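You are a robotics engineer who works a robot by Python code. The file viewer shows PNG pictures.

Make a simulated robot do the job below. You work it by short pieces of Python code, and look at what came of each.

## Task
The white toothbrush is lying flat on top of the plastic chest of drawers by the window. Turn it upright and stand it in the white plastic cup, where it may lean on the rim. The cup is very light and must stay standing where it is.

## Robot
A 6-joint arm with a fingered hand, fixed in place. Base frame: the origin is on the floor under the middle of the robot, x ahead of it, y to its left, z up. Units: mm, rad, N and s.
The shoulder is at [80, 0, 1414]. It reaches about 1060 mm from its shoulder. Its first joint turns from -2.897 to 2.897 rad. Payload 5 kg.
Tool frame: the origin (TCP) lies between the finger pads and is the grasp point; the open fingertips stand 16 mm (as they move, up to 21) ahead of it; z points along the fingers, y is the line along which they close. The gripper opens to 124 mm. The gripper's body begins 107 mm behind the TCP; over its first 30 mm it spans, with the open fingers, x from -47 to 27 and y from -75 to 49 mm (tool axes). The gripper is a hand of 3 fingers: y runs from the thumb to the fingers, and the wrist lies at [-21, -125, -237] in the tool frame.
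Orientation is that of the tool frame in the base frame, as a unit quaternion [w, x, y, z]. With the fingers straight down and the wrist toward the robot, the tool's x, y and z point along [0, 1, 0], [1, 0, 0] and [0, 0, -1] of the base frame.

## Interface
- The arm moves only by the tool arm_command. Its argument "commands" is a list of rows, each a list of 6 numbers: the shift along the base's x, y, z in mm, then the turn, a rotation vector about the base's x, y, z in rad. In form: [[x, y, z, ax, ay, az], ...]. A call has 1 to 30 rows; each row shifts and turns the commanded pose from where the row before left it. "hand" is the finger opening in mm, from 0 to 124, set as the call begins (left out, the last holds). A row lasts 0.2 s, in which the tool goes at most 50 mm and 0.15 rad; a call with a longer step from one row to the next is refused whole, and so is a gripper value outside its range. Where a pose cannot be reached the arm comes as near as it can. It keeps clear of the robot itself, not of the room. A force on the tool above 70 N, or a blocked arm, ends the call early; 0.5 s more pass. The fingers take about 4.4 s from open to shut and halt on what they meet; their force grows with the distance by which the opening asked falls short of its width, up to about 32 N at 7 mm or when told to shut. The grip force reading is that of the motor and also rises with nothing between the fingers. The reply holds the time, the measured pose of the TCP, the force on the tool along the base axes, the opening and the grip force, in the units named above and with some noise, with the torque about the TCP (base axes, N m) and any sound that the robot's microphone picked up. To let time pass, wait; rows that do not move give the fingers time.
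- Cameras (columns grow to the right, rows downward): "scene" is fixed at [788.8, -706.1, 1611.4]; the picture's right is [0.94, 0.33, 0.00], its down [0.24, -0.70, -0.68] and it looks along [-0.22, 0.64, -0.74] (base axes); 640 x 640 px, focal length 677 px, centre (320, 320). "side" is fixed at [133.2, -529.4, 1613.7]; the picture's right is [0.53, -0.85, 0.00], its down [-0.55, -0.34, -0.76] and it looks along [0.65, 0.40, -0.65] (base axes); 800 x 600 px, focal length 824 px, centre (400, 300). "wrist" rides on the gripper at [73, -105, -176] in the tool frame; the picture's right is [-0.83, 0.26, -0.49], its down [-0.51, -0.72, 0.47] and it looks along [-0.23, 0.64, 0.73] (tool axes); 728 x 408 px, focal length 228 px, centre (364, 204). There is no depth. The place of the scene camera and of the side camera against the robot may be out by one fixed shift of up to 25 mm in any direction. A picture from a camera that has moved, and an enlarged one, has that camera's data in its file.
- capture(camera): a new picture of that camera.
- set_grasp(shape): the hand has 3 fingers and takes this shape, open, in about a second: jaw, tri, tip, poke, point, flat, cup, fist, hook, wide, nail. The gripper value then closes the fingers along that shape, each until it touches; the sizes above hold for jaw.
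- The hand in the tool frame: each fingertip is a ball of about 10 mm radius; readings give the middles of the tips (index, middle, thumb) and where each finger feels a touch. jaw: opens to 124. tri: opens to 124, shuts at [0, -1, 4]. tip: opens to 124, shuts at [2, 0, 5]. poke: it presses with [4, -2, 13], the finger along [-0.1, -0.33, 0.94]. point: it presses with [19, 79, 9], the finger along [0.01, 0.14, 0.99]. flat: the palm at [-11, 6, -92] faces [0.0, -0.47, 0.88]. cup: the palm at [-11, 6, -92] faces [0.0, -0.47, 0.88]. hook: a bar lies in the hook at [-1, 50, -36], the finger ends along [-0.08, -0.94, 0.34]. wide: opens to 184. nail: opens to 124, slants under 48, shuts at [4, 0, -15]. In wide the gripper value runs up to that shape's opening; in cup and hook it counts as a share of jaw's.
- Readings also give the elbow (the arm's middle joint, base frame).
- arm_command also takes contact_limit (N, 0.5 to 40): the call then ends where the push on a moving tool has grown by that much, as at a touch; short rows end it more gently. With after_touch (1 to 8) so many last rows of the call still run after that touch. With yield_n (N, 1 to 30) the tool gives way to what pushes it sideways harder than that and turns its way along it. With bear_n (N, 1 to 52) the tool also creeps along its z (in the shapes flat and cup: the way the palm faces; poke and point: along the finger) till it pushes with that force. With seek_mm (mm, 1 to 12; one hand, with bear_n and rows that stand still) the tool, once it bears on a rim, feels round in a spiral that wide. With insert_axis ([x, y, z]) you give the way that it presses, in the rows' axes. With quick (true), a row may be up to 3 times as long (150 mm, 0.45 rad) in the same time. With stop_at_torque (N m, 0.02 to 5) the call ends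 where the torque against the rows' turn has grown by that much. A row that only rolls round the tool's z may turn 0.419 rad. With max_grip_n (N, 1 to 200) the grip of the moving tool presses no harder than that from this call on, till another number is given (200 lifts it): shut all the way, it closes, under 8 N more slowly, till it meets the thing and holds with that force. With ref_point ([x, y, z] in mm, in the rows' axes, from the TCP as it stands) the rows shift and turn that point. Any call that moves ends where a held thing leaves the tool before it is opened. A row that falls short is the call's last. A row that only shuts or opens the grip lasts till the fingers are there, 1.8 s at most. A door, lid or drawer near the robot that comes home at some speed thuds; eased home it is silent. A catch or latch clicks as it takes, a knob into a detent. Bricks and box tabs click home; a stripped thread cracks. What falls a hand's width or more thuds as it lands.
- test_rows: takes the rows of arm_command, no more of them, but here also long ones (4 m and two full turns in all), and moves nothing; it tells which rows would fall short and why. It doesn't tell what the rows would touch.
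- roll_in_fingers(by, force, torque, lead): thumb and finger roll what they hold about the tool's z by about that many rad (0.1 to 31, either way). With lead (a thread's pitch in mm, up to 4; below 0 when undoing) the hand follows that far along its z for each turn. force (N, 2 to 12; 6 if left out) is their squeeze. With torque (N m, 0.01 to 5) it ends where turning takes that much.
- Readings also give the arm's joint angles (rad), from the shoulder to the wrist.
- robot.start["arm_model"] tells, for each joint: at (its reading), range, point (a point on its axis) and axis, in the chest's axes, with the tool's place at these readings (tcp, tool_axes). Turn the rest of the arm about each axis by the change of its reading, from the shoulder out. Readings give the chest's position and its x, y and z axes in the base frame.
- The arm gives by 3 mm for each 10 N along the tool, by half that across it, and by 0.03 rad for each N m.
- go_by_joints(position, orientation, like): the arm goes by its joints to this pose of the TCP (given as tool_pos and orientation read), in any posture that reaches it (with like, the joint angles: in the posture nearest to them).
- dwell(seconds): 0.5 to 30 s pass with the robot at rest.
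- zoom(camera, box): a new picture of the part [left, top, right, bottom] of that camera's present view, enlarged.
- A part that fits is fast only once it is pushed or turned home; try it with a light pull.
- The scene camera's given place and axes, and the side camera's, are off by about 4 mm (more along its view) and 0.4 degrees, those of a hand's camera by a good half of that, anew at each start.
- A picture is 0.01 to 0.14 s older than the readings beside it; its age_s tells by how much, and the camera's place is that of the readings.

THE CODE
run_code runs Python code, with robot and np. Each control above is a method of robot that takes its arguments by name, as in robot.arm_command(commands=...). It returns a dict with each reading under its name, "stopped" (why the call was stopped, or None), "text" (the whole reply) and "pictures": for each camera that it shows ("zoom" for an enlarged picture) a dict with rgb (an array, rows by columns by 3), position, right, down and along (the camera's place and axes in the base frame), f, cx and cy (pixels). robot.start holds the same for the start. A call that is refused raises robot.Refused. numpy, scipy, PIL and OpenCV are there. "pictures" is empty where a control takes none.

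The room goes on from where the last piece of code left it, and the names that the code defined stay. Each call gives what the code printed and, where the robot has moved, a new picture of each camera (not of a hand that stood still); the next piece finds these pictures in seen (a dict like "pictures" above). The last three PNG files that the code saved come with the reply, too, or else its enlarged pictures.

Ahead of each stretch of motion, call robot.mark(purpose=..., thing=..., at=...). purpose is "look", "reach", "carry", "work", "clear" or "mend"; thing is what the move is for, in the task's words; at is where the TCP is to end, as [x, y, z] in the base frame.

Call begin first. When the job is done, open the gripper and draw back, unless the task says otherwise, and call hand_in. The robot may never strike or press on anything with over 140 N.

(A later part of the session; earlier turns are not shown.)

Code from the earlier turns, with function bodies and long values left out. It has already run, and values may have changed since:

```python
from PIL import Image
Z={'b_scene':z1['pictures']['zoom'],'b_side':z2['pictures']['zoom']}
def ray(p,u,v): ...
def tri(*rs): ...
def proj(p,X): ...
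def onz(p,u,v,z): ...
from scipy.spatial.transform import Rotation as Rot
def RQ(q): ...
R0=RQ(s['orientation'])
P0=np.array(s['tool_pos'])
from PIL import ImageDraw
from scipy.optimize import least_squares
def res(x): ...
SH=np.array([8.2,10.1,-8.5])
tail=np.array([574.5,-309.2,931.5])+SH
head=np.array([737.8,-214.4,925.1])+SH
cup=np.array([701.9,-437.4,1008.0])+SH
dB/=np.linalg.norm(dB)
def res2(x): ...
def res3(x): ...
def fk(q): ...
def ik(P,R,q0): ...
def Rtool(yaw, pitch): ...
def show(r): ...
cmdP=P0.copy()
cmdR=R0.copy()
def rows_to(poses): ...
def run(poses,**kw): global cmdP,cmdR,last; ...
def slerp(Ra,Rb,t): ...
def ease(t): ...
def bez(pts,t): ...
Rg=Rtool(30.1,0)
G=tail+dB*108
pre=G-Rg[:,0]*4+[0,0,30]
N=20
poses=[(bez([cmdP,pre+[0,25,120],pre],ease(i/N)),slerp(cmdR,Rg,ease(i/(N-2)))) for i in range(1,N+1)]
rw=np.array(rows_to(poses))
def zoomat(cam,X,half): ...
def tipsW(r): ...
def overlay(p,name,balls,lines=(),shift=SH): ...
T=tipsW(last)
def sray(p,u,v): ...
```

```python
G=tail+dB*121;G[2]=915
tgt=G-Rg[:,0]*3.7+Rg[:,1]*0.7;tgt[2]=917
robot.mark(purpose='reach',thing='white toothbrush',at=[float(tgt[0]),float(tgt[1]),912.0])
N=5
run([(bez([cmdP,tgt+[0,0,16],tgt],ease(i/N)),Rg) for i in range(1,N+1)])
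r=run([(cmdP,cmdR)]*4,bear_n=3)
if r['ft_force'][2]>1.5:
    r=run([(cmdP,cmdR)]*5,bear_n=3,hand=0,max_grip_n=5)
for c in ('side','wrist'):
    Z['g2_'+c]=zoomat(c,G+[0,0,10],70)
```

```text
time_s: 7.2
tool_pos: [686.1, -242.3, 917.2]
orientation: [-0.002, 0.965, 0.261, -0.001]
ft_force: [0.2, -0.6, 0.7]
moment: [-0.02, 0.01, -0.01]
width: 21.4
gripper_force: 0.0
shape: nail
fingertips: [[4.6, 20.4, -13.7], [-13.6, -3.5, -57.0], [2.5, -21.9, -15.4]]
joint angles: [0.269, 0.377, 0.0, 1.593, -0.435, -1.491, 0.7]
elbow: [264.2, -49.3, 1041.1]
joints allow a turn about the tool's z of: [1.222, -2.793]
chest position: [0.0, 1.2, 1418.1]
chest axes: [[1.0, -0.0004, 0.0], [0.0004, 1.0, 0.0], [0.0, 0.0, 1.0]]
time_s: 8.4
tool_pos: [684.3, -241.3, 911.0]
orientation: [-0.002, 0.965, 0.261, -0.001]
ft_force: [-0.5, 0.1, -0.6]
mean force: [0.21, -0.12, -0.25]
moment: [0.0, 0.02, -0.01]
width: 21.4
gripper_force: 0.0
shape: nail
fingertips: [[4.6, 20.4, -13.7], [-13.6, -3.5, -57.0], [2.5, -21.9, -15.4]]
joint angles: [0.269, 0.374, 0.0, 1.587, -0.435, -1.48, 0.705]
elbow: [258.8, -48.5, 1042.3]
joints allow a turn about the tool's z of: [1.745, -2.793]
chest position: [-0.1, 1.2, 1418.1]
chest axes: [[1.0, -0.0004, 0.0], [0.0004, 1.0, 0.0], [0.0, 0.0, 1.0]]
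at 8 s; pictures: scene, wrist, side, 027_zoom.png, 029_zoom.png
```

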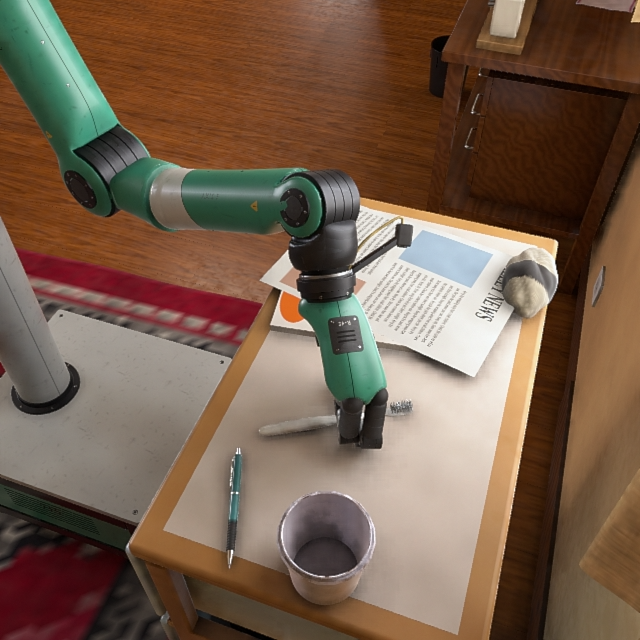

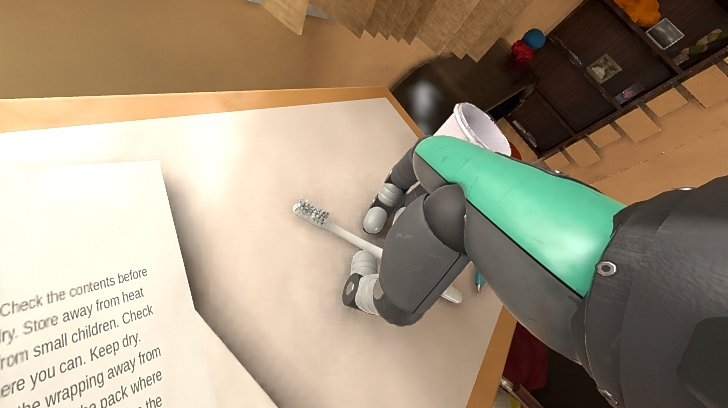

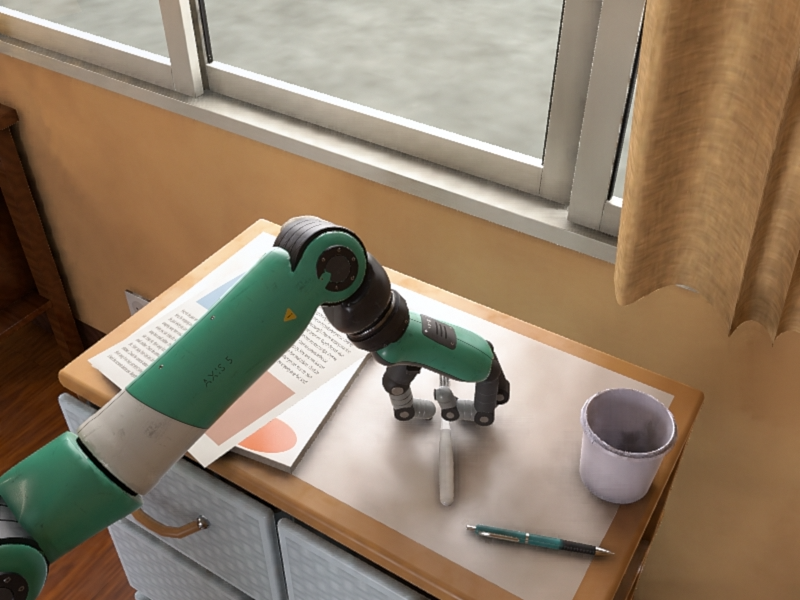

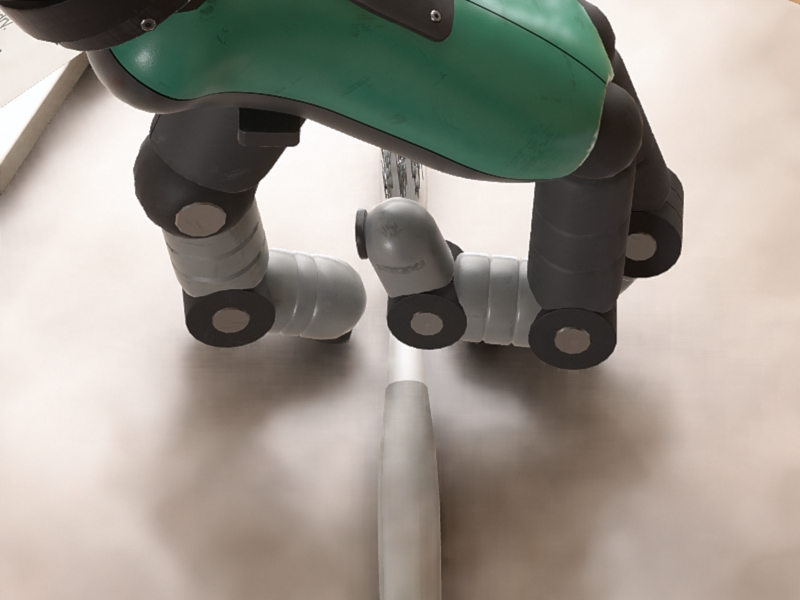

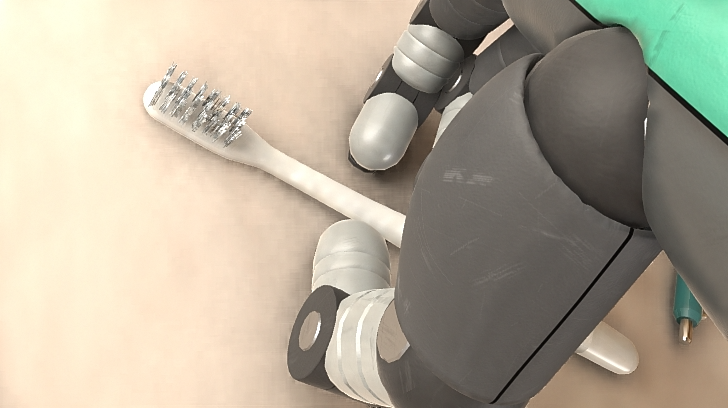

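```python
r=run([(cmdP,cmdR)]*4,bear_n=3)
if r['ft_force'][2]>1.5:
    r=run([(cmdP,cmdR)]*5,bear_n=3,hand=0,max_grip_n=5)
for c in ('side','wrist'):
    Z['g3_'+c]=zoomat(c,G+[0,0,10],70)
```

```text
time_s: 9.4
tool_pos: [685.9, -240.7, 911.2]
orientation: [-0.001, 0.965, 0.261, 0.0]
ft_force: [1.0, 0.6, 2.3]
mean force: [0.64, 0.11, 1.9]
moment: [-0.02, -0.03, 0.02]
width: 22.1
gripper_force: 0.1
shape: nail
fingertips: [[6.0, 20.9, -14.2], [-13.6, -3.5, -57.0], [2.5, -21.9, -15.4]]
touch: [[10.3, 14.9, -5.0], -, -]
joint angles: [0.269, 0.372, 0.0, 1.583, -0.435, -1.473, 0.709]
elbow: [258.8, -48.5, 1042.3]
joints allow a turn about the tool's z of: [1.745, -2.618]
chest position: [-0.1, 1.2, 1418.1]
chest axes: [[1.0, -0.0004, 0.0], [0.0004, 1.0, 0.0], [0.0, 0.0, 1.0]]
time_s: 11.6
tool_pos: [685.7, -241.0, 911.4]
orientation: [-0.002, 0.965, 0.261, 0.0]
ft_force: [0.0, 0.0, 3.2]
mean force: [0.25, -0.81, 2.85]
moment: [0.02, -0.02, -0.01]
width: 3.1
gripper_force: 5.4
shape: nail
fingertips: [[6.5, 10.2, -15.2], [-12.6, -3.9, -67.8], [2.7, -14.6, -16.7]]
touch: [[6.0, 3.7, -6.7], -, [1.3, -6.5, -8.6]]
joint angles: [0.269, 0.372, 0.0, 1.583, -0.435, -1.473, 0.709]
elbow: [258.8, -48.5, 1042.3]
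joints allow a turn about the tool's z of: [1.745, -2.793]
chest position: [-0.2, 1.2, 1418.1]
chest axes: [[1.0, -0.0004, 0.0001], [0.0004, 1.0, 0.0], [-0.0001, 0.0, 1.0]]
at 12 s; pictures: scene, wrist, side, 034_zoom.png, 036_zoom.png
```

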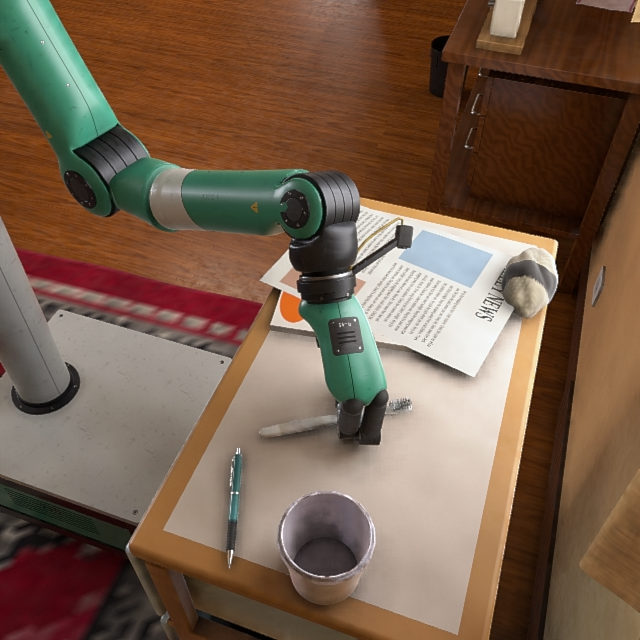

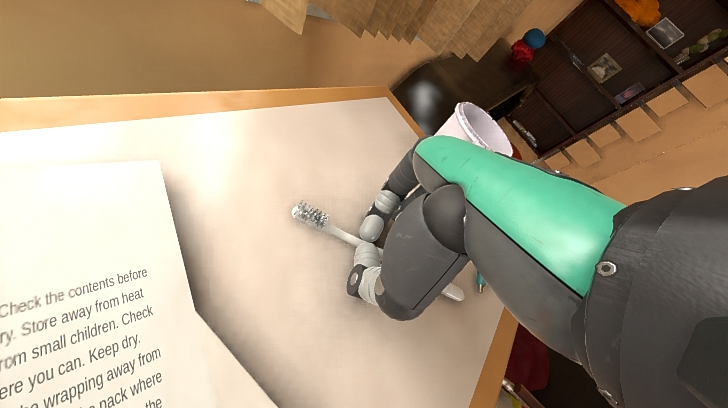

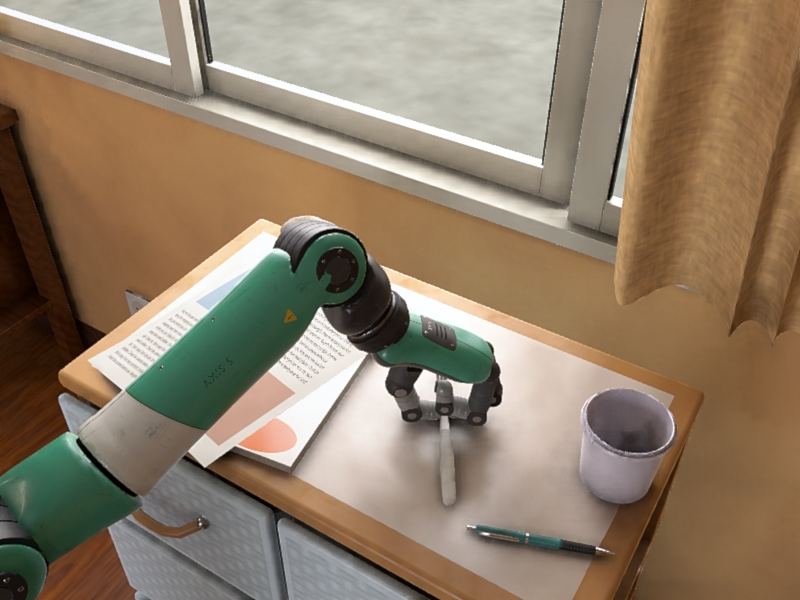

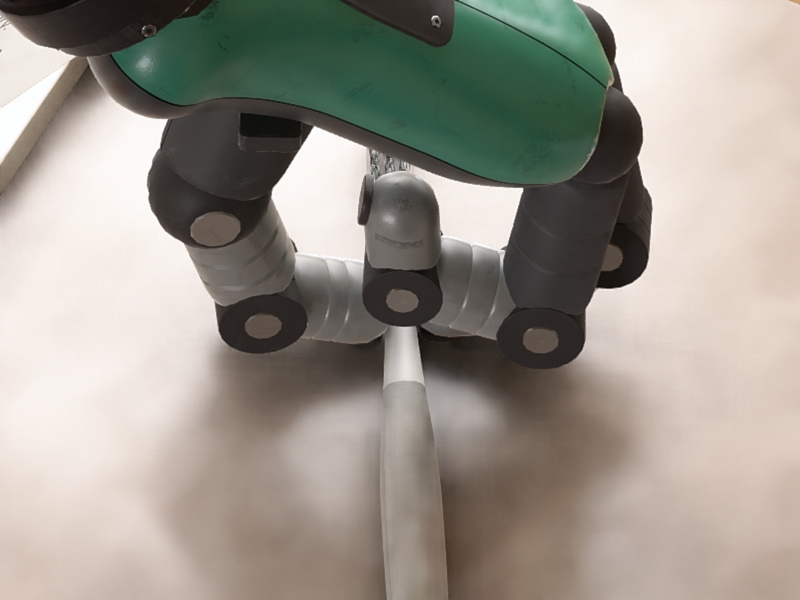

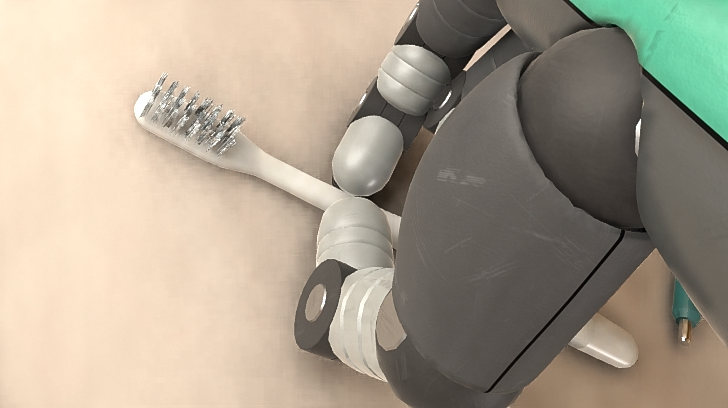

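```python
robot.mark(purpose='carry',thing='white toothbrush',at=[float(cmdP[0]),float(cmdP[1]),float(cmdP[2]+24)])
r=run([(cmdP+[0,0,8*i],cmdR) for i in range(1,4)])
for c in ('scene','side','wrist'):
    Z['l_'+c]=zoomat(c,G-dB*25+[0,0,25],95 if c!='wrist' else 75)
```

```text
time_s: 12.7
tool_pos: [685.7, -239.9, 931.8]
orientation: [-0.002, 0.965, 0.261, -0.001]
ft_force: [-0.2, -0.6, -0.7]
moment: [0.02, 0.01, 0.02]
width: 2.8
gripper_force: 5.1
shape: nail
fingertips: [[6.6, 10.5, -13.9], [-12.6, -3.9, -67.8], [2.7, -14.6, -16.7]]
touch: [[1.7, 1.4, -8.0], -, [1.3, -5.7, -9.3]]
joint angles: [0.269, 0.389, 0.0, 1.62, -0.433, -1.524, 0.684]
elbow: [267.1, -51.4, 1043.1]
joints allow a turn about the tool's z of: [1.047, -2.793]
chest position: [0.0, 1.2, 1418.1]
chest axes: [[1.0, -0.0004, 0.0], [0.0004, 1.0, 0.0], [0.0, 0.0, 1.0]]
at 13 s; pictures: scene, wrist, side, 040_zoom.png, 042_zoom.png, 044_zoom.png
```

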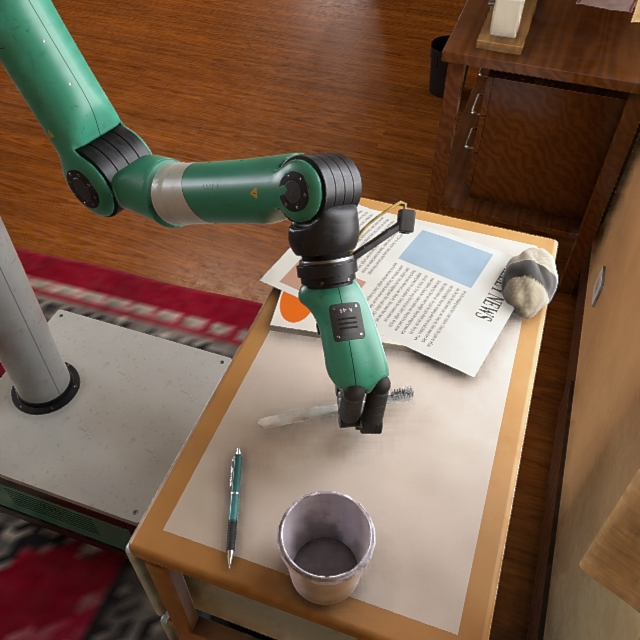

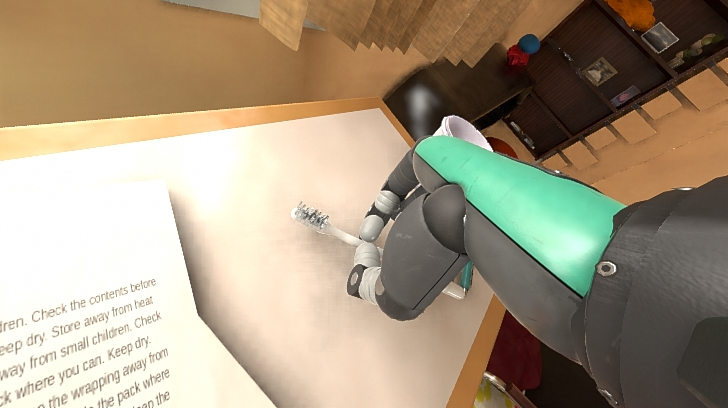

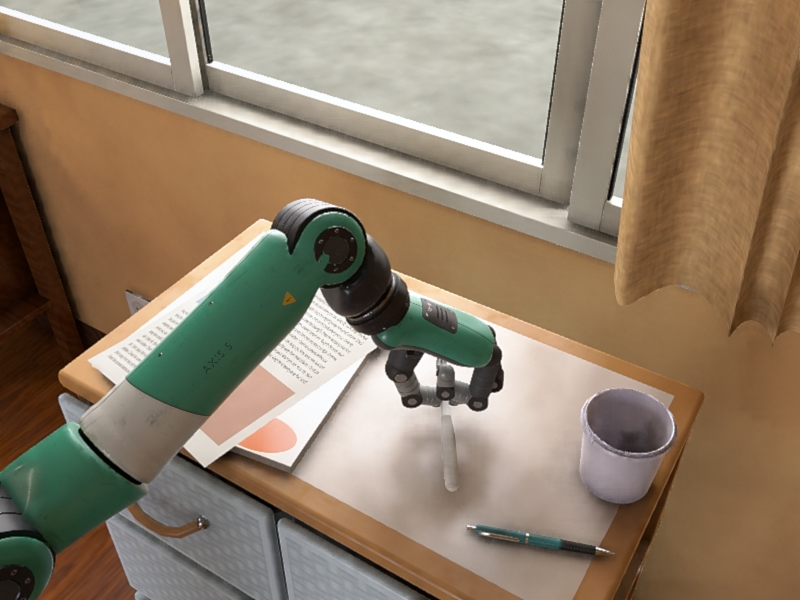

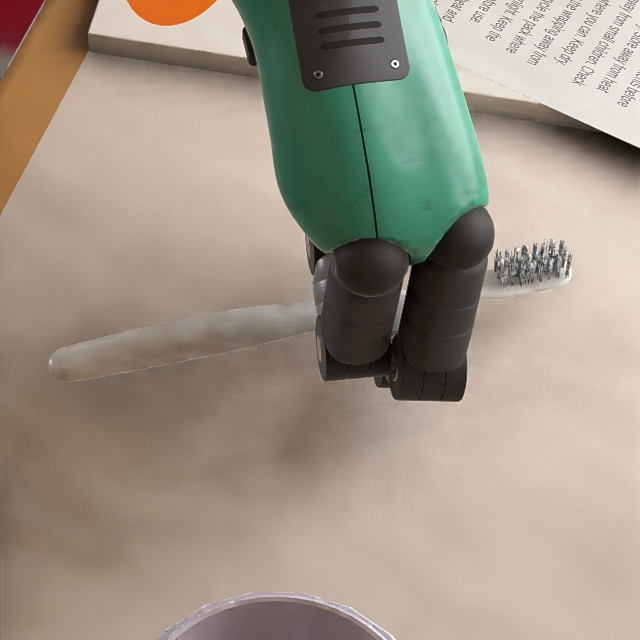

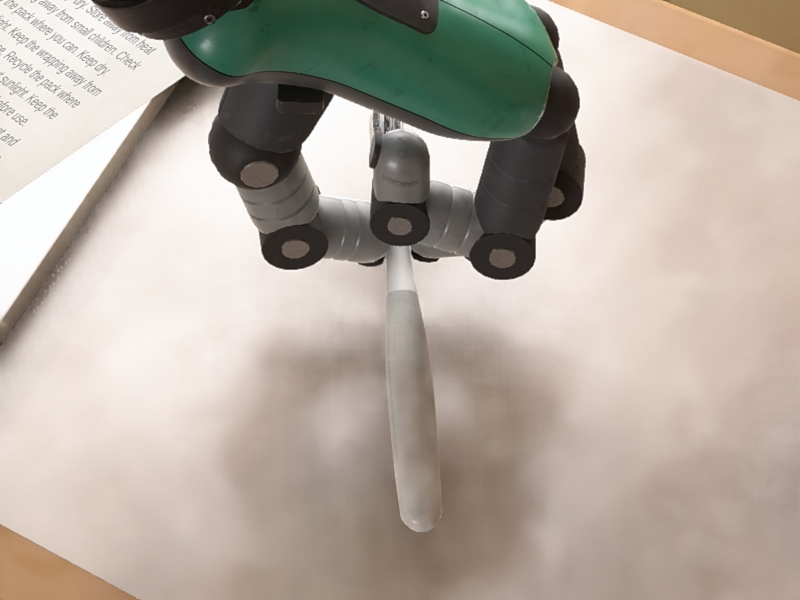

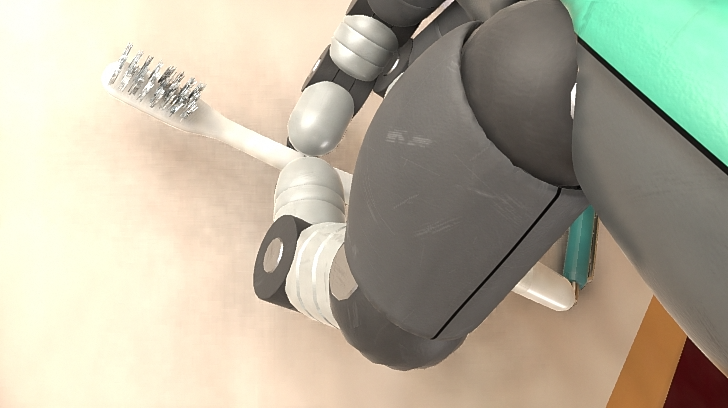

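```python
def toTool(X,r=None):
    r=r or last;return RQ(r['orientation']).T@(np.array(X)-np.array(r['tool_pos']))
a=tri(sray(Z['l_scene'],49,365),sray(Z['l_side'],422,522));print(a,toTool(a[0]))
a2=tri(sray(Z['l_scene'],49,365),sray(Z['l_side'],422,522),ray(Z['l_wrist'],573,301));print(a2,toTool(a2[0]))
b=tri(sray(Z['l_scene'],573,273),ray(Z['l_wrist'],103,73));print(b,toTool(b[0]))
c=tri(sray(Z['l_scene'],320,349),sray(Z['l_side'],503,257));print('PIP',c,toTool(c[0]))
tailT=toTool(a2[0]);headT=toTool(b[0]);axT=(headT-tailT)/np.linalg.norm(headT-tailT);print(axT,np.linalg.norm(headT-tailT))
pipT=toTool(c[0])
def place(yaw,lean,gap=1.0):
    # tool pose that has the brush leaning by `lean` toward heading `yaw`, shaft `gap` from the rim, tail on the floor
    Rb=Rtool(yaw,90-lean)
    ax=np.cross(axT,[1,0,0]);Rc=Rot.from_rotvec(ax/np.linalg.norm(ax)*np.arcsin(np.linalg.norm(ax))).as_matrix()
    R=Rb@Rc
    h=np.array([np.cos(np.radians(yaw)),np.sin(np.radians(yaw)),0]);t=np.radians(lean)
    zb=918.5+5.5
    rad=41-gap-5.5/np.cos(t)-(cup[2]-zb)*np.tan(t)
    ball=cup+h*rad;ball[2]=zb
    return ball-R@(tailT+axT*5.5),R,ball
for lean in (12,16,20,25,30):
    P,R,ball=place(25,lean)
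    low=min((P+R@(pipT+10.5*np.array([0,np.cos(k),np.sin(k)])))[2] for k in np.linspace(0,6.28,30))
    q,e=ik(P,R,last['joint angles'])
    print(lean,P,ball-cup,'pip clearance',round(low-cup[2],1),q,round(e,2),fk(q)[2][5])
```

```text
(array([ 585.222, -303.415,  946.957]), [0.2, 0.2]) [-118.809    4.142  -15.07 ]
(array([ 586.481, -302.477,  944.337]), [2.0, 0.5, 1.8]) [-117.246    3.979  -12.451]
(array([ 746.049, -199.515,  938.014]), [1.4, 1.4]) [72.472 -4.487 -6.258]
PIP (array([ 675.443, -282.304,  970.811]), [0.1, 0.1]) [-30.267  31.282 -39.122]
[ 0.998 -0.045  0.033] 190.00808193187208
12 [ 756.018 -407.276 1031.907] [ 16.612   7.746 -75.5  ] pip clearance 6.3 [ 0.768  0.4    0.     1.31   1.069 -0.626  0.422] 0.0 [ 488.532 -393.235 1058.158]
16 [ 757.604 -406.537 1029.43 ] [ 11.446   5.337 -75.5  ] pip clearance 6.2 [ 0.761  0.406  0.     1.339  0.938 -0.661  0.503] 0.0 [ 492.3   -391.479 1072.115]
20 [ 758.78  -405.989 1026.439] [  6.043   2.818 -75.5  ] pip clearance 5.8 [ 0.753  0.413  0.     1.363  0.822 -0.701  0.569] 0.0 [ 496.692 -389.432 1085.351]
25 [ 759.513 -405.647 1022.   ] [ -1.155  -0.539 -75.5  ] pip clearance 4.6 [ 0.742  0.425  0.     1.387  0.694 -0.755  0.632] 0.0 [ 502.874 -386.549 1100.782]
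30 [ 759.209 -405.788 1016.815] [ -9.009  -4.201 -75.5  ] pip clearance 2.9 [ 0.73   0.437  0.     1.406  0.581 -0.813  0.677] 0.0 [ 509.569 -383.428 1114.867]
at 13 s; pictures: none, as the robot has not moved
```

```python
YAW,LEAN=25,16
Pf,Rf,ball=place(YAW,LEAN);hd=np.array([np.cos(np.radians(YAW)),np.sin(np.radians(YAW)),0])
Pa=Pf-hd*12+[0,0,102]
N=22
poses=[(bez([cmdP,cmdP+[0,0,150],Pa+[-20,70,25],Pa],ease(i/N)),slerp(cmdR,Rf,ease((i-1)/(N-2)))) for i in range(1,N+1)]
q=last['joint angles']
for P,R in poses[1::2]:
    t=P+R@tailT;q,e=ik(P,R,q);print(P.round(0),'tail',t.round(0),'r from cup',np.linalg.norm(t[:2]-cup[:2]).round(0),q.round(2))
rw=np.array(rows_to(poses));print(np.linalg.norm(rw[:,:3],axis=1).max(),np.linalg.norm(rw[:,3:],axis=1).max())
tr=robot.test_rows(commands=rw.tolist())['text'];print(tr)
ok=all(((P+R@tailT)[2]>cup[2]+15) or np.linalg.norm((P+R@tailT)[:2]-cup[:2])>75 for P,R in poses) and 'every row is in reach' in tr
if ok:
    robot.mark(purpose='carry',thing='white toothbrush',at=[float(v) for v in Pa])
    run(poses)
    for c in ('scene','side','wrist'):
        Z['a_'+c]=zoomat(c,cup+[10,5,75],130 if c!='wrist' else 110)
```

```text
[ 686. -241.  946.] tail [ 586. -304.  957.] r from cup 175.0 [ 0.27  0.4   0.    1.65 -0.42 -1.56  0.67]
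[ 687. -243.  973.] tail [ 586. -305.  976.] r from cup 174.0 [ 0.3   0.4   0.    1.72 -0.37 -1.58  0.67]
[ 689. -250. 1010.] tail [ 589. -311.  998.] r from cup 168.0 [ 0.35  0.41  0.    1.81 -0.27 -1.59  0.69]
[ 695. -265. 1049.] tail [ 597. -322. 1018.] r from cup 154.0 [ 0.42  0.41  0.    1.88 -0.14 -1.57  0.73]
[ 704. -287. 1084.] tail [ 612. -339. 1032.] r from cup 132.0 [ 0.51  0.42  0.    1.9   0.03 -1.5   0.79]
[ 714. -314. 1111.] tail [ 632. -359. 1039.] r from cup 104.0 [ 0.6   0.43  0.    1.88  0.19 -1.38  0.84]
[ 725. -344. 1128.] tail [ 655. -380. 1040.] r from cup 73.0 [ 0.67  0.43  0.    1.82  0.35 -1.22  0.87]
[ 734. -371. 1136.] tail [ 678. -398. 1036.] r from cup 43.0 [ 0.73  0.43  0.    1.74  0.51 -1.07  0.86]
[ 741. -393. 1136.] tail [ 696. -413. 1029.] r from cup 20.0 [ 0.76  0.43  0.    1.65  0.64 -0.94  0.83]
[ 745. -407. 1133.] tail [ 707. -423. 1023.] r from cup 5.0 [ 0.78  0.44  0.    1.58  0.73 -0.86  0.78]
[ 747. -412. 1131.] tail [ 709. -428. 1021.] r from cup 1.0 [ 0.78  0.45  0.    1.56  0.75 -0.85  0.77]
21.487947577032322 0.09935866035044157
every row is in reach
fingertips at the last pose, as now bent (base frame): [[739.0, -426.0, 1138.0], [682.0, -437.0, 1133.0], [726.0, -406.0, 1137.0]]
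time_s: 17.4
tool_pos: [747.6, -411.4, 1129.4]
orientation: [-0.145, 0.777, 0.149, 0.595]
ft_force: [-0.3, 0.1, 0.2]
moment: [-0.01, -0.04, 0.03]
width: 1.4
gripper_force: 5.1
shape: nail
fingertips: [[6.6, 10.5, -13.9], [-12.6, -3.9, -67.8], [4.0, -12.6, -16.0]]
touch: [[1.4, 2.4, -7.2], -, [2.4, -6.7, -10.1]]
joint angles: [0.775, 0.438, 0.0, 1.553, 0.738, -0.84, 0.775]
elbow: [232.1, -148.1, 1053.2]
joints allow a turn about the tool's z of: [2.443, -1.571]
chest position: [-0.1, 1.1, 1418.1]
chest axes: [[1.0, -0.0004, 0.0], [0.0004, 1.0, 0.0001], [0.0, -0.0001, 1.0]]
at 17 s; pictures: scene, wrist, side, 049_zoom.png, 051_zoom.png, 053_zoom.png
```

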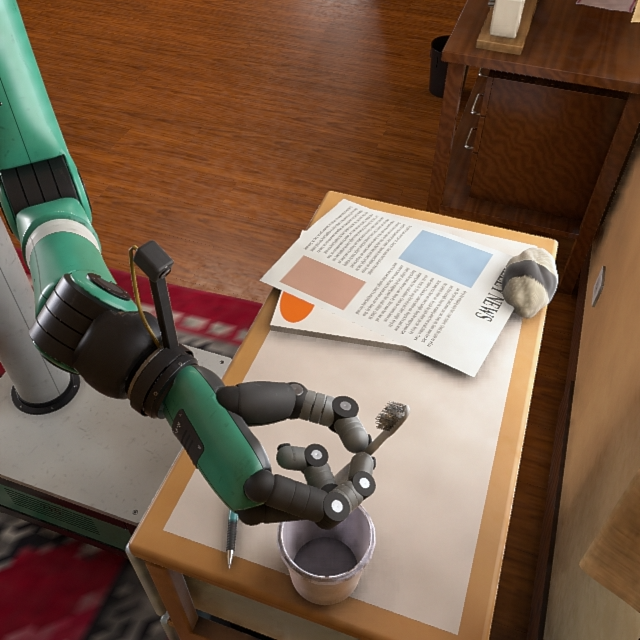

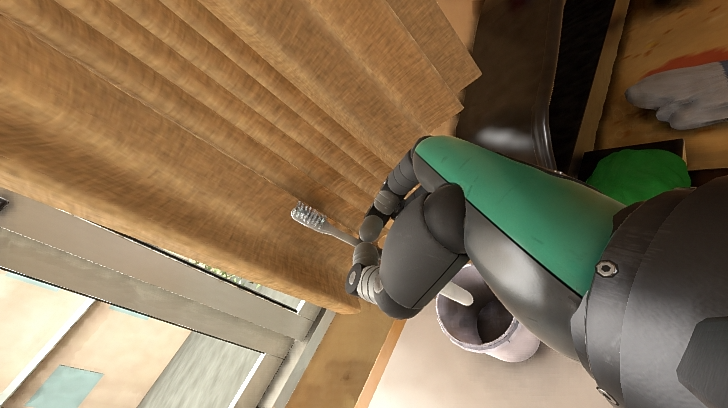

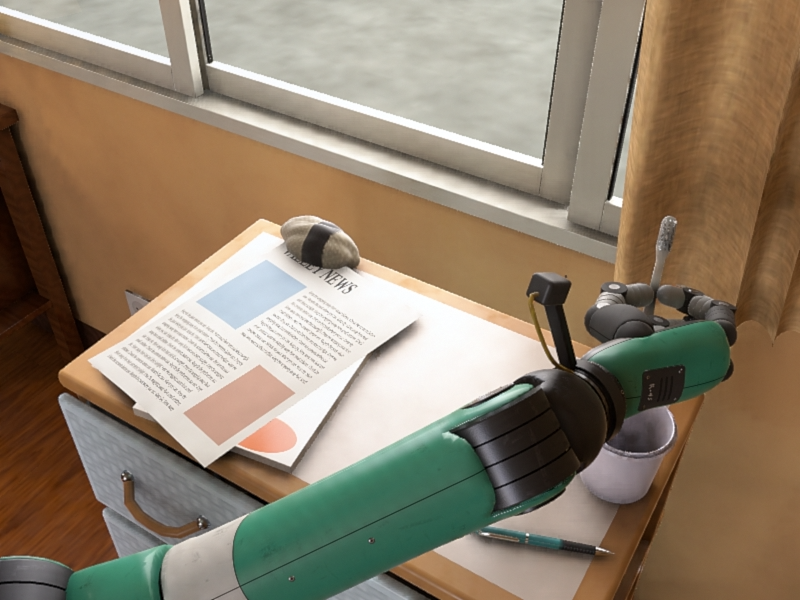

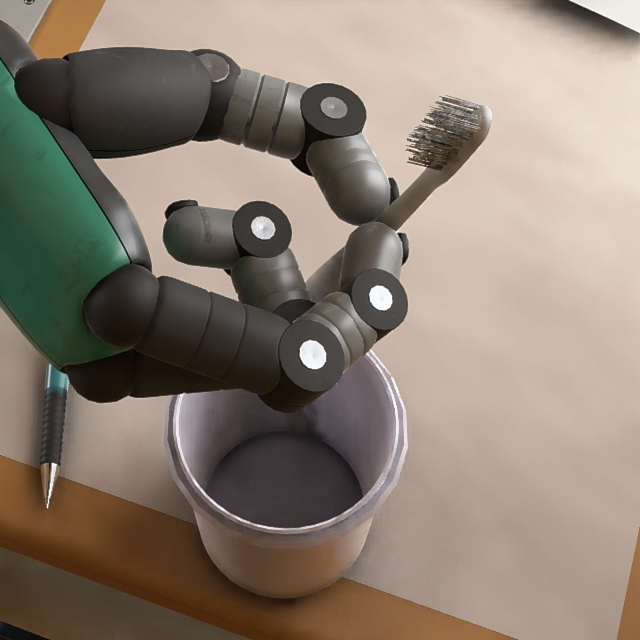

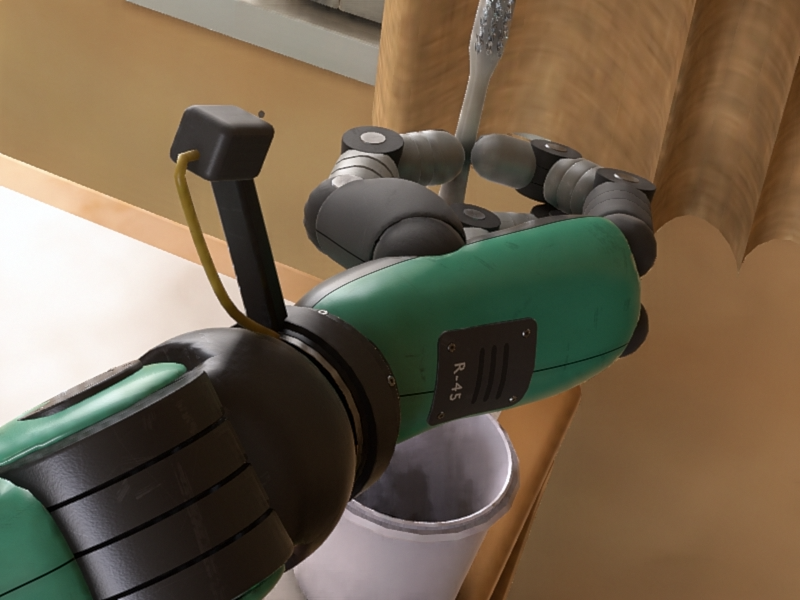

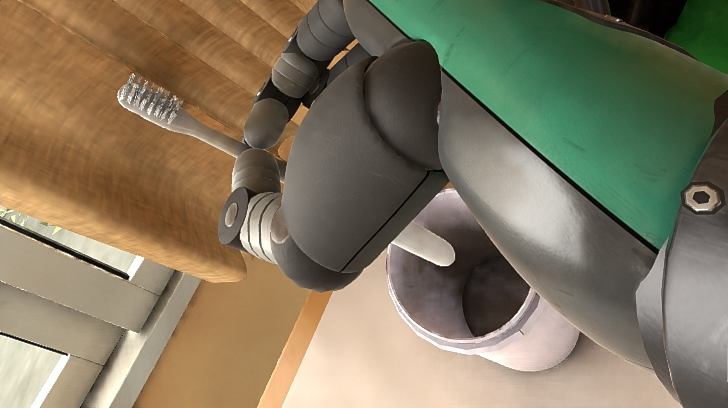

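```python
Rn=RQ(last['orientation']);Pn=np.array(last['tool_pos'])
Z['a2_side']=zoomat('side',Pn+Rn@np.array([35,0,-8]),60)
Z['a2_wrist']=robot.zoom(camera='wrist',box=[380,255,590,373])['pictures']['zoom']
def circ(c,r,z): return [np.array([c[0]+r*np.cos(k),c[1]+r*np.sin(k),z]) for k in np.linspace(0,2*np.pi,50)]
overlay(Z['a2_wrist'],'o1',[(Pn+Rn@tailT,1)],[circ(cup,42.6,cup[2]),circ(cup,33.3,918.5),[Pn+Rn@tailT,Pn+Rn@headT]],shift=np.zeros(3))
overlay(Z['a_scene'],'o2',[(t,10) for t in tipsW(last)],[circ(cup,42.6,cup[2]),[Pn+Rn@tailT,Pn+Rn@headT]])
overlay(Z['a2_side'],'o3',[(t,10) for t in tipsW(last)],[[Pn+Rn@tailT,Pn+Rn@headT]])
```

```text
at 17 s; pictures: o1.png, o2.png, o3.png
```

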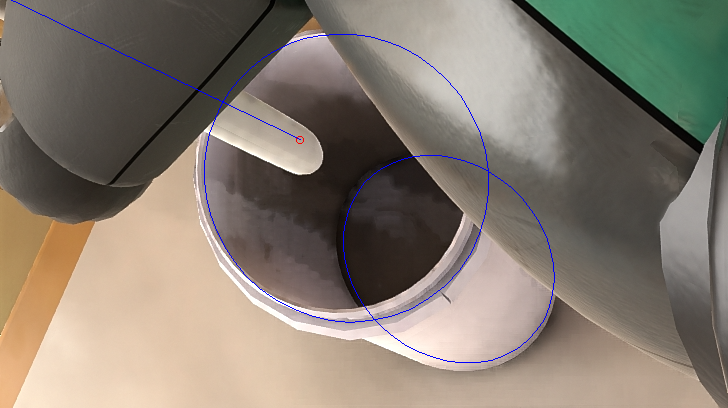

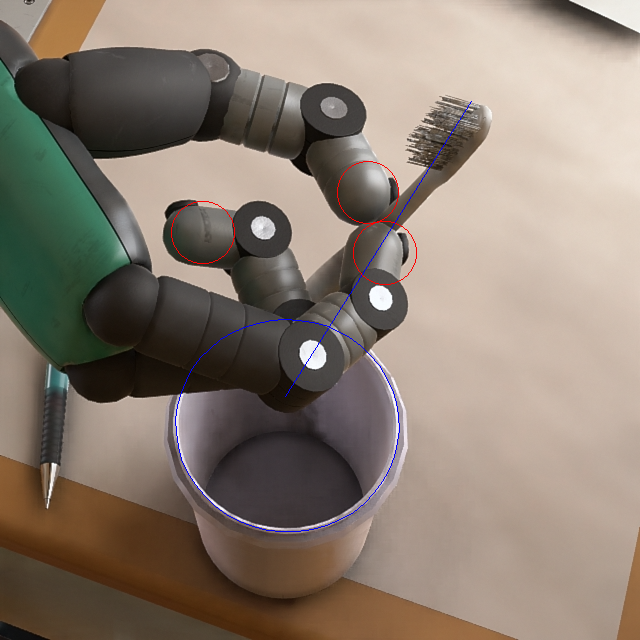

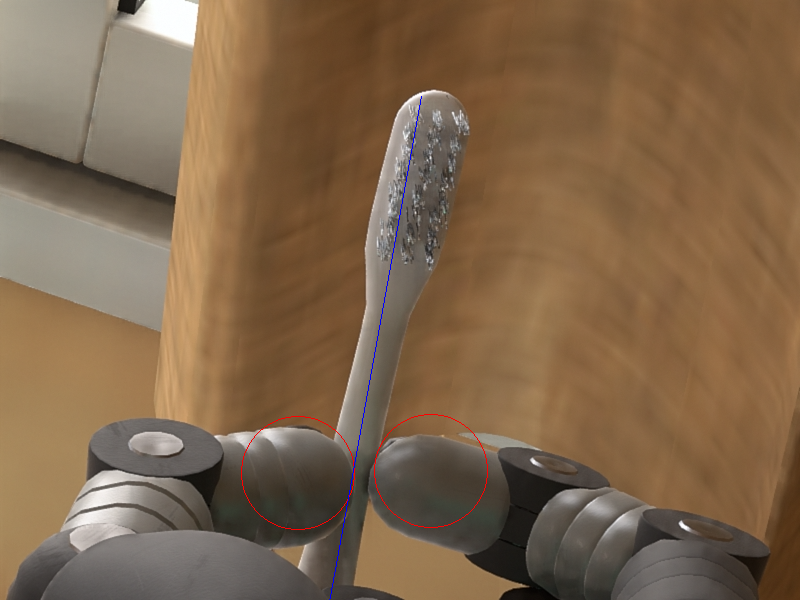

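```python
thm=tri(sray(Z['a_scene'],360,195),sray(Z['a2_side'],297,484));print('thumb',thm,thm[0]-tipsW(last)[2])
hF=tri(sray(Z['a_scene'],484,111),sray(Z['a2_side'],436,97));print('head fixed',hF,toTool(hF[0]))
h3=tri(sray(Z['a_scene'],484,111),sray(Z['a2_side'],436,97),ray(Z['a_wrist'],118,93));print('head 3',h3,toTool(h3[0]))
rimW=[(199,160),(203,205),(225,255),(270,299),(320,313),(370,313),(420,287),(455,245),(470,215),(210,122),(310,33)]
g=least_squares(lambda x:[np.linalg.norm(onz(Z['a2_wrist'],u,v,x[2])[:2]-x[:2])-42.6 for u,v in rimW],cup);print('cup in wrist',g.x,g.x-cup,np.std(g.fun))
def ldist(r,A,B):
    o,d=r;n=np.cross(d,B-A);return (A-o)@n/np.linalg.norm(n)
def pd(r,X):
    o,d=r;return (np.eye(3)-np.outer(d,d))@(X-o)
def rs(x):
    A,B=x[:3],x[3:]
    return np.r_[pd(ray(Z['a2_wrist'],320,160),A),B-h3[0],np.linalg.norm(A-B)-189.5,ldist(sray(Z['a_scene'],323,286),A,B),ldist(sray(Z['a2_side'],329,560),A,B),ldist(sray(Z['a_scene'],405,205),A,B)]
o=least_squares(rs,np.r_[Pn+Rn@tailT,Pn+Rn@headT]);A,B=o.x[:3],o.x[3:];print(A,B,o.fun,toTool(A),toTool(B))
ax=(B-A)/np.linalg.norm(B-A);print('lean',np.degrees(np.arccos(ax[2])),'heading',np.degrees(np.arctan2(ax[1],ax[0])),'tail-cup',A-cup)
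```

```text
thumb (array([ 727.254, -407.023, 1137.012]), [0.2, 0.2]) [-2.164 -0.935 -0.87 ]
head fixed (array([ 762.459, -406.816, 1199.439]), [0.3, 0.3]) [71.68  -1.55  -2.626]
head 3 (array([ 762.618, -406.204, 1200.036]), [0.6, 1.2, 1.7]) [72.332 -2.073 -2.389]
cup in wrist [ 714.42  -427.644  997.06 ] [ 4.32  -0.344 -2.44 ] 0.5603929667743263
[ 696.636 -422.505 1025.128] [ 762.998 -406.462 1200.909] [-1.041 -0.099 -0.591  0.379 -0.258  0.873 -0.926  1.764 -0.639 -0.893] [-114.128   -5.427  -23.21 ] [73.256 -1.726 -2.378]
lean 21.226180282711766 heading 13.590446835004151 tail-cup [-13.464   4.795  25.628]
at 17 s; pictures: none, as the robot has not moved
```

```python
tailT=toTool(A)+[-1,0,0];headT=toTool(B)+[-1,0,0];axT=(headT-tailT)/np.linalg.norm(headT-tailT)
cup2=np.array([711.3,-427.2,999.3])
Rf=Rot.from_rotvec(Rn[:,1]*np.radians(3.5)).as_matrix()@Rn
ax=Rf@axT;lean=np.arccos(ax[2]);h=np.r_[ax[:2],0];h/=np.linalg.norm(h);print('lean',np.degrees(lean),h)
zb=918.5+5.5
rad=41-3-5.5/np.cos(lean)-(cup2[2]-zb)*np.tan(lean)
ball=cup2+h*rad;ball[2]=zb+3
Pf=ball-Rf@(tailT+axT*5.5);print(Pf,ball-cup2)
rim=np.array(circ(cup2,42,cup2[2]))
def clear(P,R,pip):
    pts=[pip+10.5*np.array([0,np.cos(k),np.sin(k)]) for k in np.linspace(0,6.28,30)]
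    d1=min(np.linalg.norm(rim-(P+R@p),axis=1).min() for p in pts)
    d2=min(np.linalg.norm(rim-(P+R@((pip+[12,0,0])*(1-t)+np.array([-19,35,-88])*t)),axis=1).min()-12 for t in np.linspace(0,1,20))
    return round(d1,1),round(d2,1)
print(clear(Pf,Rf,pipT),clear(Pf,Rf,pipT+[0,8,0]))
N=12
# keep the present offset between commanded and measured pose out of the target
poses=[(bez([cmdP,np.r_[cmdP[:2],Pf[2]+25],Pf],ease(i/N)),slerp(cmdR,Rot.from_rotvec(Rn[:,1]*np.radians(3.5)).as_matrix()@cmdR,ease(i/(N-3)))) for i in range(1,N+1)]
for P,R in poses:
    t=P+R@tailT;a_=R@axT;x=t+a_*(cup2[2]-t[2])/a_[2]
    print(P.round(1),'tail',(t-cup2).round(1),'shaft r at rim',np.linalg.norm((x-cup2)[:2]).round(1))
tr=robot.test_rows(commands=rows_to(poses))['text'];print(tr)
if np.degrees(lean)<19 and min(clear(Pf,Rf,pipT))>5 and 'every row is in reach' in tr:
    robot.mark(purpose='carry',thing='white toothbrush',at=[float(v) for v in Pf])
    run(poses)
    Z['d_scene']=zoomat('scene',cup+[15,5,15],105)
    Z['d_side']=zoomat('side',cup+[30,10,55],80)
    Z['d_wrist']=zoomat('wrist',cup+[20,5,15],100)
```

```text
lean 17.797444301575627 [0.98  0.199 0.   ]
[ 762.826 -417.541 1029.937] [  7.89    1.604 -72.3  ]
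(np.float64(5.3), np.float64(6.9)) (np.float64(6.2), np.float64(8.8))
[ 746.7 -411.6 1128.4] tail [-14.6   3.9  23.4] shaft r at rim 23.2
[ 746.8 -411.6 1120.4] tail [-14.    4.1  15.1] shaft r at rim 19.6
[ 747.1 -411.8 1108.8] tail [-12.9   4.4   3.1] shaft r at rim 14.6
[ 747.8 -412.  1095.2] tail [-11.3   4.6 -11. ] shaft r at rim 9.3
[ 749.  -412.4 1081.2] tail [ -9.1   4.6 -25.5] shaft r at rim 6.7
[ 750.8 -413.1 1067.8] tail [ -6.4   4.4 -39.3] shaft r at rim 9.6
[ 753.  -413.9 1056. ] tail [ -3.4   3.9 -51.5] shaft r at rim 14.8
[ 755.6 -414.9 1046.4] tail [ -0.3   3.2 -61.4] shaft r at rim 20.0
[ 758.2 -415.8 1039. ] tail [  2.6   2.4 -68.8] shaft r at rim 24.6
[ 760.5 -416.7 1033.9] tail [  4.9   1.5 -73.9] shaft r at rim 28.2
[ 762.2 -417.3 1030.9] tail [  6.6   0.9 -76.9] shaft r at rim 30.7
[ 762.8 -417.5 1029.9] tail [  7.2   0.7 -77.9] shaft r at rim 31.5
every row is in reach
fingertips at the last pose, as now bent (base frame): [[755.0, -432.0, 1035.0], [697.0, -442.0, 1027.0], [743.0, -412.0, 1035.0]]
time_s: 20.0
tool_pos: [761.8, -417.4, 1028.3]
orientation: [-0.15, 0.756, 0.146, 0.62]
ft_force: [0.9, 0.0, 2.5]
moment: [-0.05, 0.02, -0.01]
width: 1.1
gripper_force: 4.7
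shape: nail
fingertips: [[6.6, 10.5, -13.9], [-12.6, -3.9, -67.8], [3.3, -12.8, -16.1]]
touch: [[2.3, 2.0, -7.5], -, [2.0, -5.5, -9.8]]
joint angles: [0.768, 0.424, 0.0, 1.255, 1.086, -0.609, 0.387]
elbow: [225.8, -143.3, 1051.9]
joints allow a turn about the tool's z of: [2.094, 0.0]
chest position: [-0.2, 1.2, 1418.1]
chest axes: [[1.0, -0.0004, 0.0001], [0.0004, 1.0, 0.0], [-0.0001, 0.0, 1.0]]
at 20 s; pictures: scene, wrist, side, 061_zoom.png, 063_zoom.png, 065_zoom.png
```

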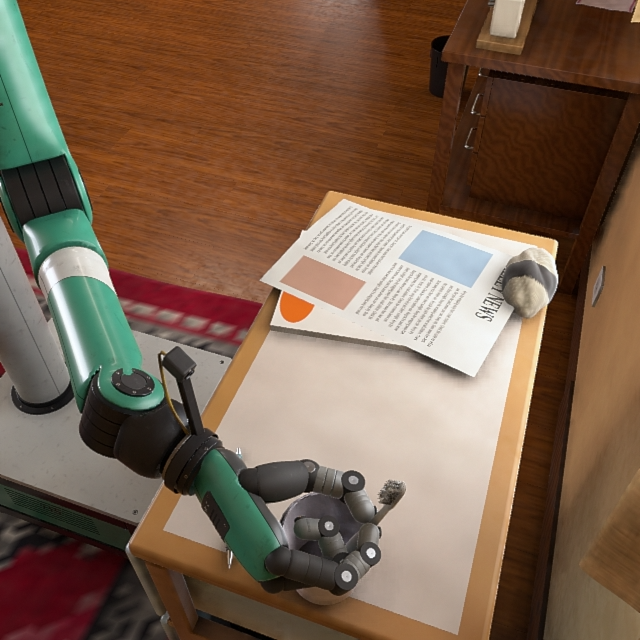

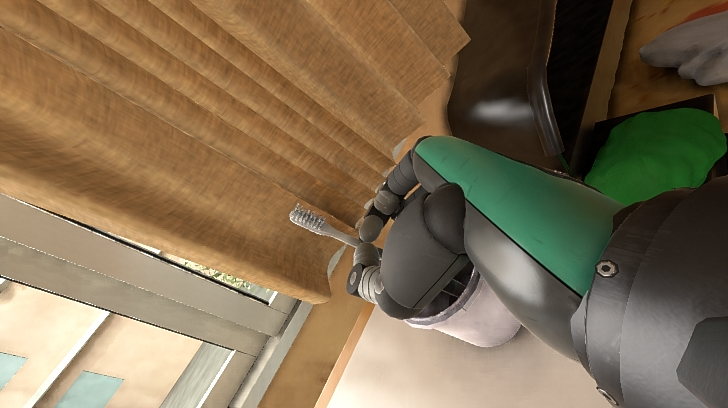

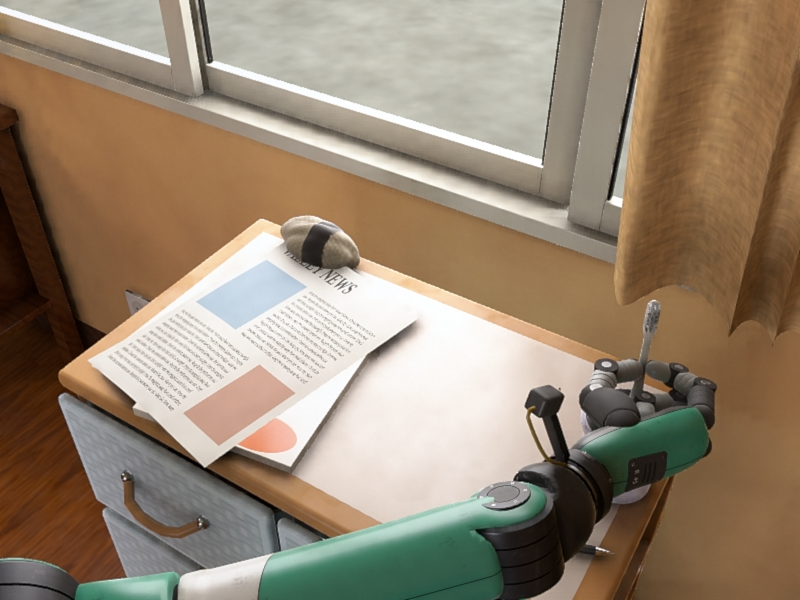

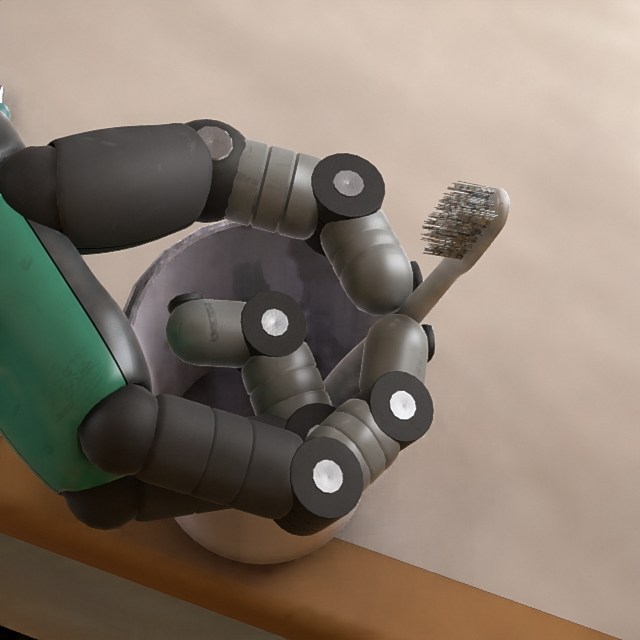

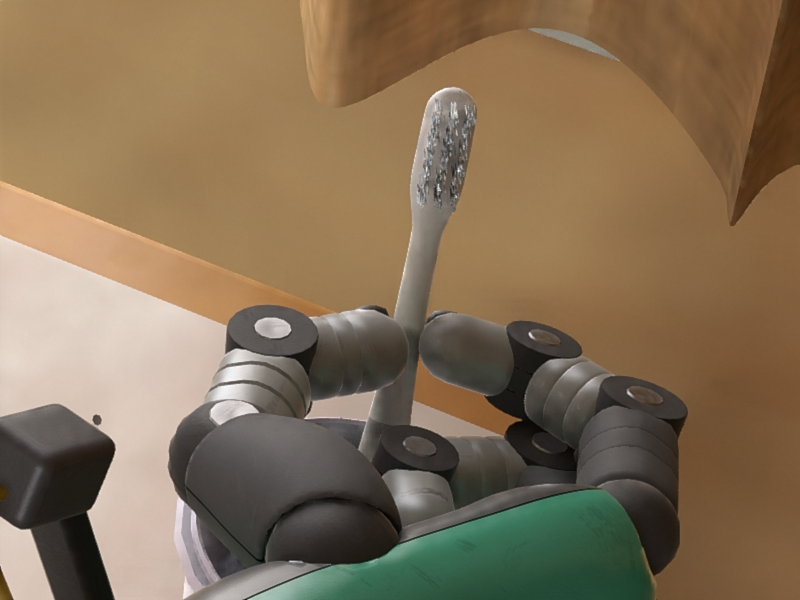

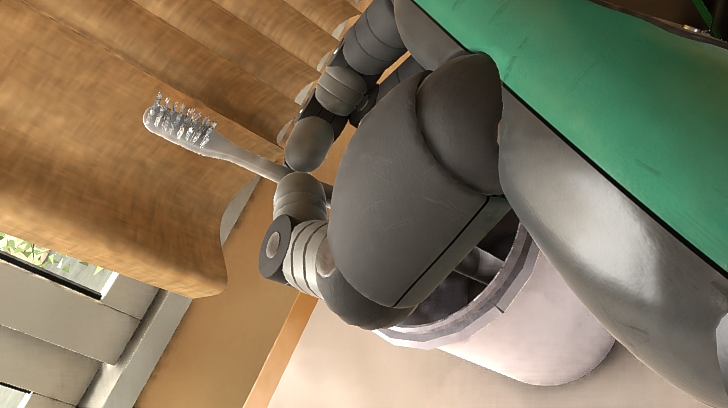

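```python
Rn=RQ(last['orientation']);Pn=np.array(last['tool_pos'])
h3=tri(sray(Z['d_scene'],502,195),sray(Z['d_side'],454,93),ray(Z['d_wrist'],144,115));print(h3,toTool(h3[0]))
def rs(x):
    A,B=x[:3],x[3:]
    return np.r_[B-h3[0],np.linalg.norm(A-B)-189.5,ldist(ray(Z['d_wrist'],480,266),A,B),ldist(sray(Z['d_scene'],345,378),A,B),ldist(sray(Z['d_side'],392,415),A,B),ldist(sray(Z['d_scene'],425,294),A,B)]
o=least_squares(rs,np.r_[Pn+Rn@tailT,Pn+Rn@headT]);A,B=o.x[:3],o.x[3:];ax=(B-A)/np.linalg.norm(B-A)
x=A+ax*(cup[2]-A[2])/ax[2]
print(A,B,o.fun,'lean',np.degrees(np.arccos(ax[2])),'tail-cup',A-cup,'at rim',x-cup)
overlay(Z['d_scene'],'o1',[],[circ(cup,42.6,cup[2]),circ(cup,36.7,916.8),[A,B]])
overlay(Z['d_wrist'],'o2',[],[circ(cup,42.6,cup[2]),circ(cup,36.7,916.8),[A,B]],shift=np.zeros(3))
```

```text
(array([ 770.574, -410.768, 1100.811]), [0.5, 1.1, 1.5]) [73.051 -5.8   -2.939]
[ 715.181 -430.275  920.639] [ 771.144 -411.348 1100.695] [ 0.57  -0.58  -0.116  0.     0.474  0.769 -0.929 -1.153] lean 18.164953658556804 tail-cup [  5.081  -2.975 -78.861] at rim [29.592  5.315  0.   ]
at 20 s; pictures: o1.png, o2.png
```

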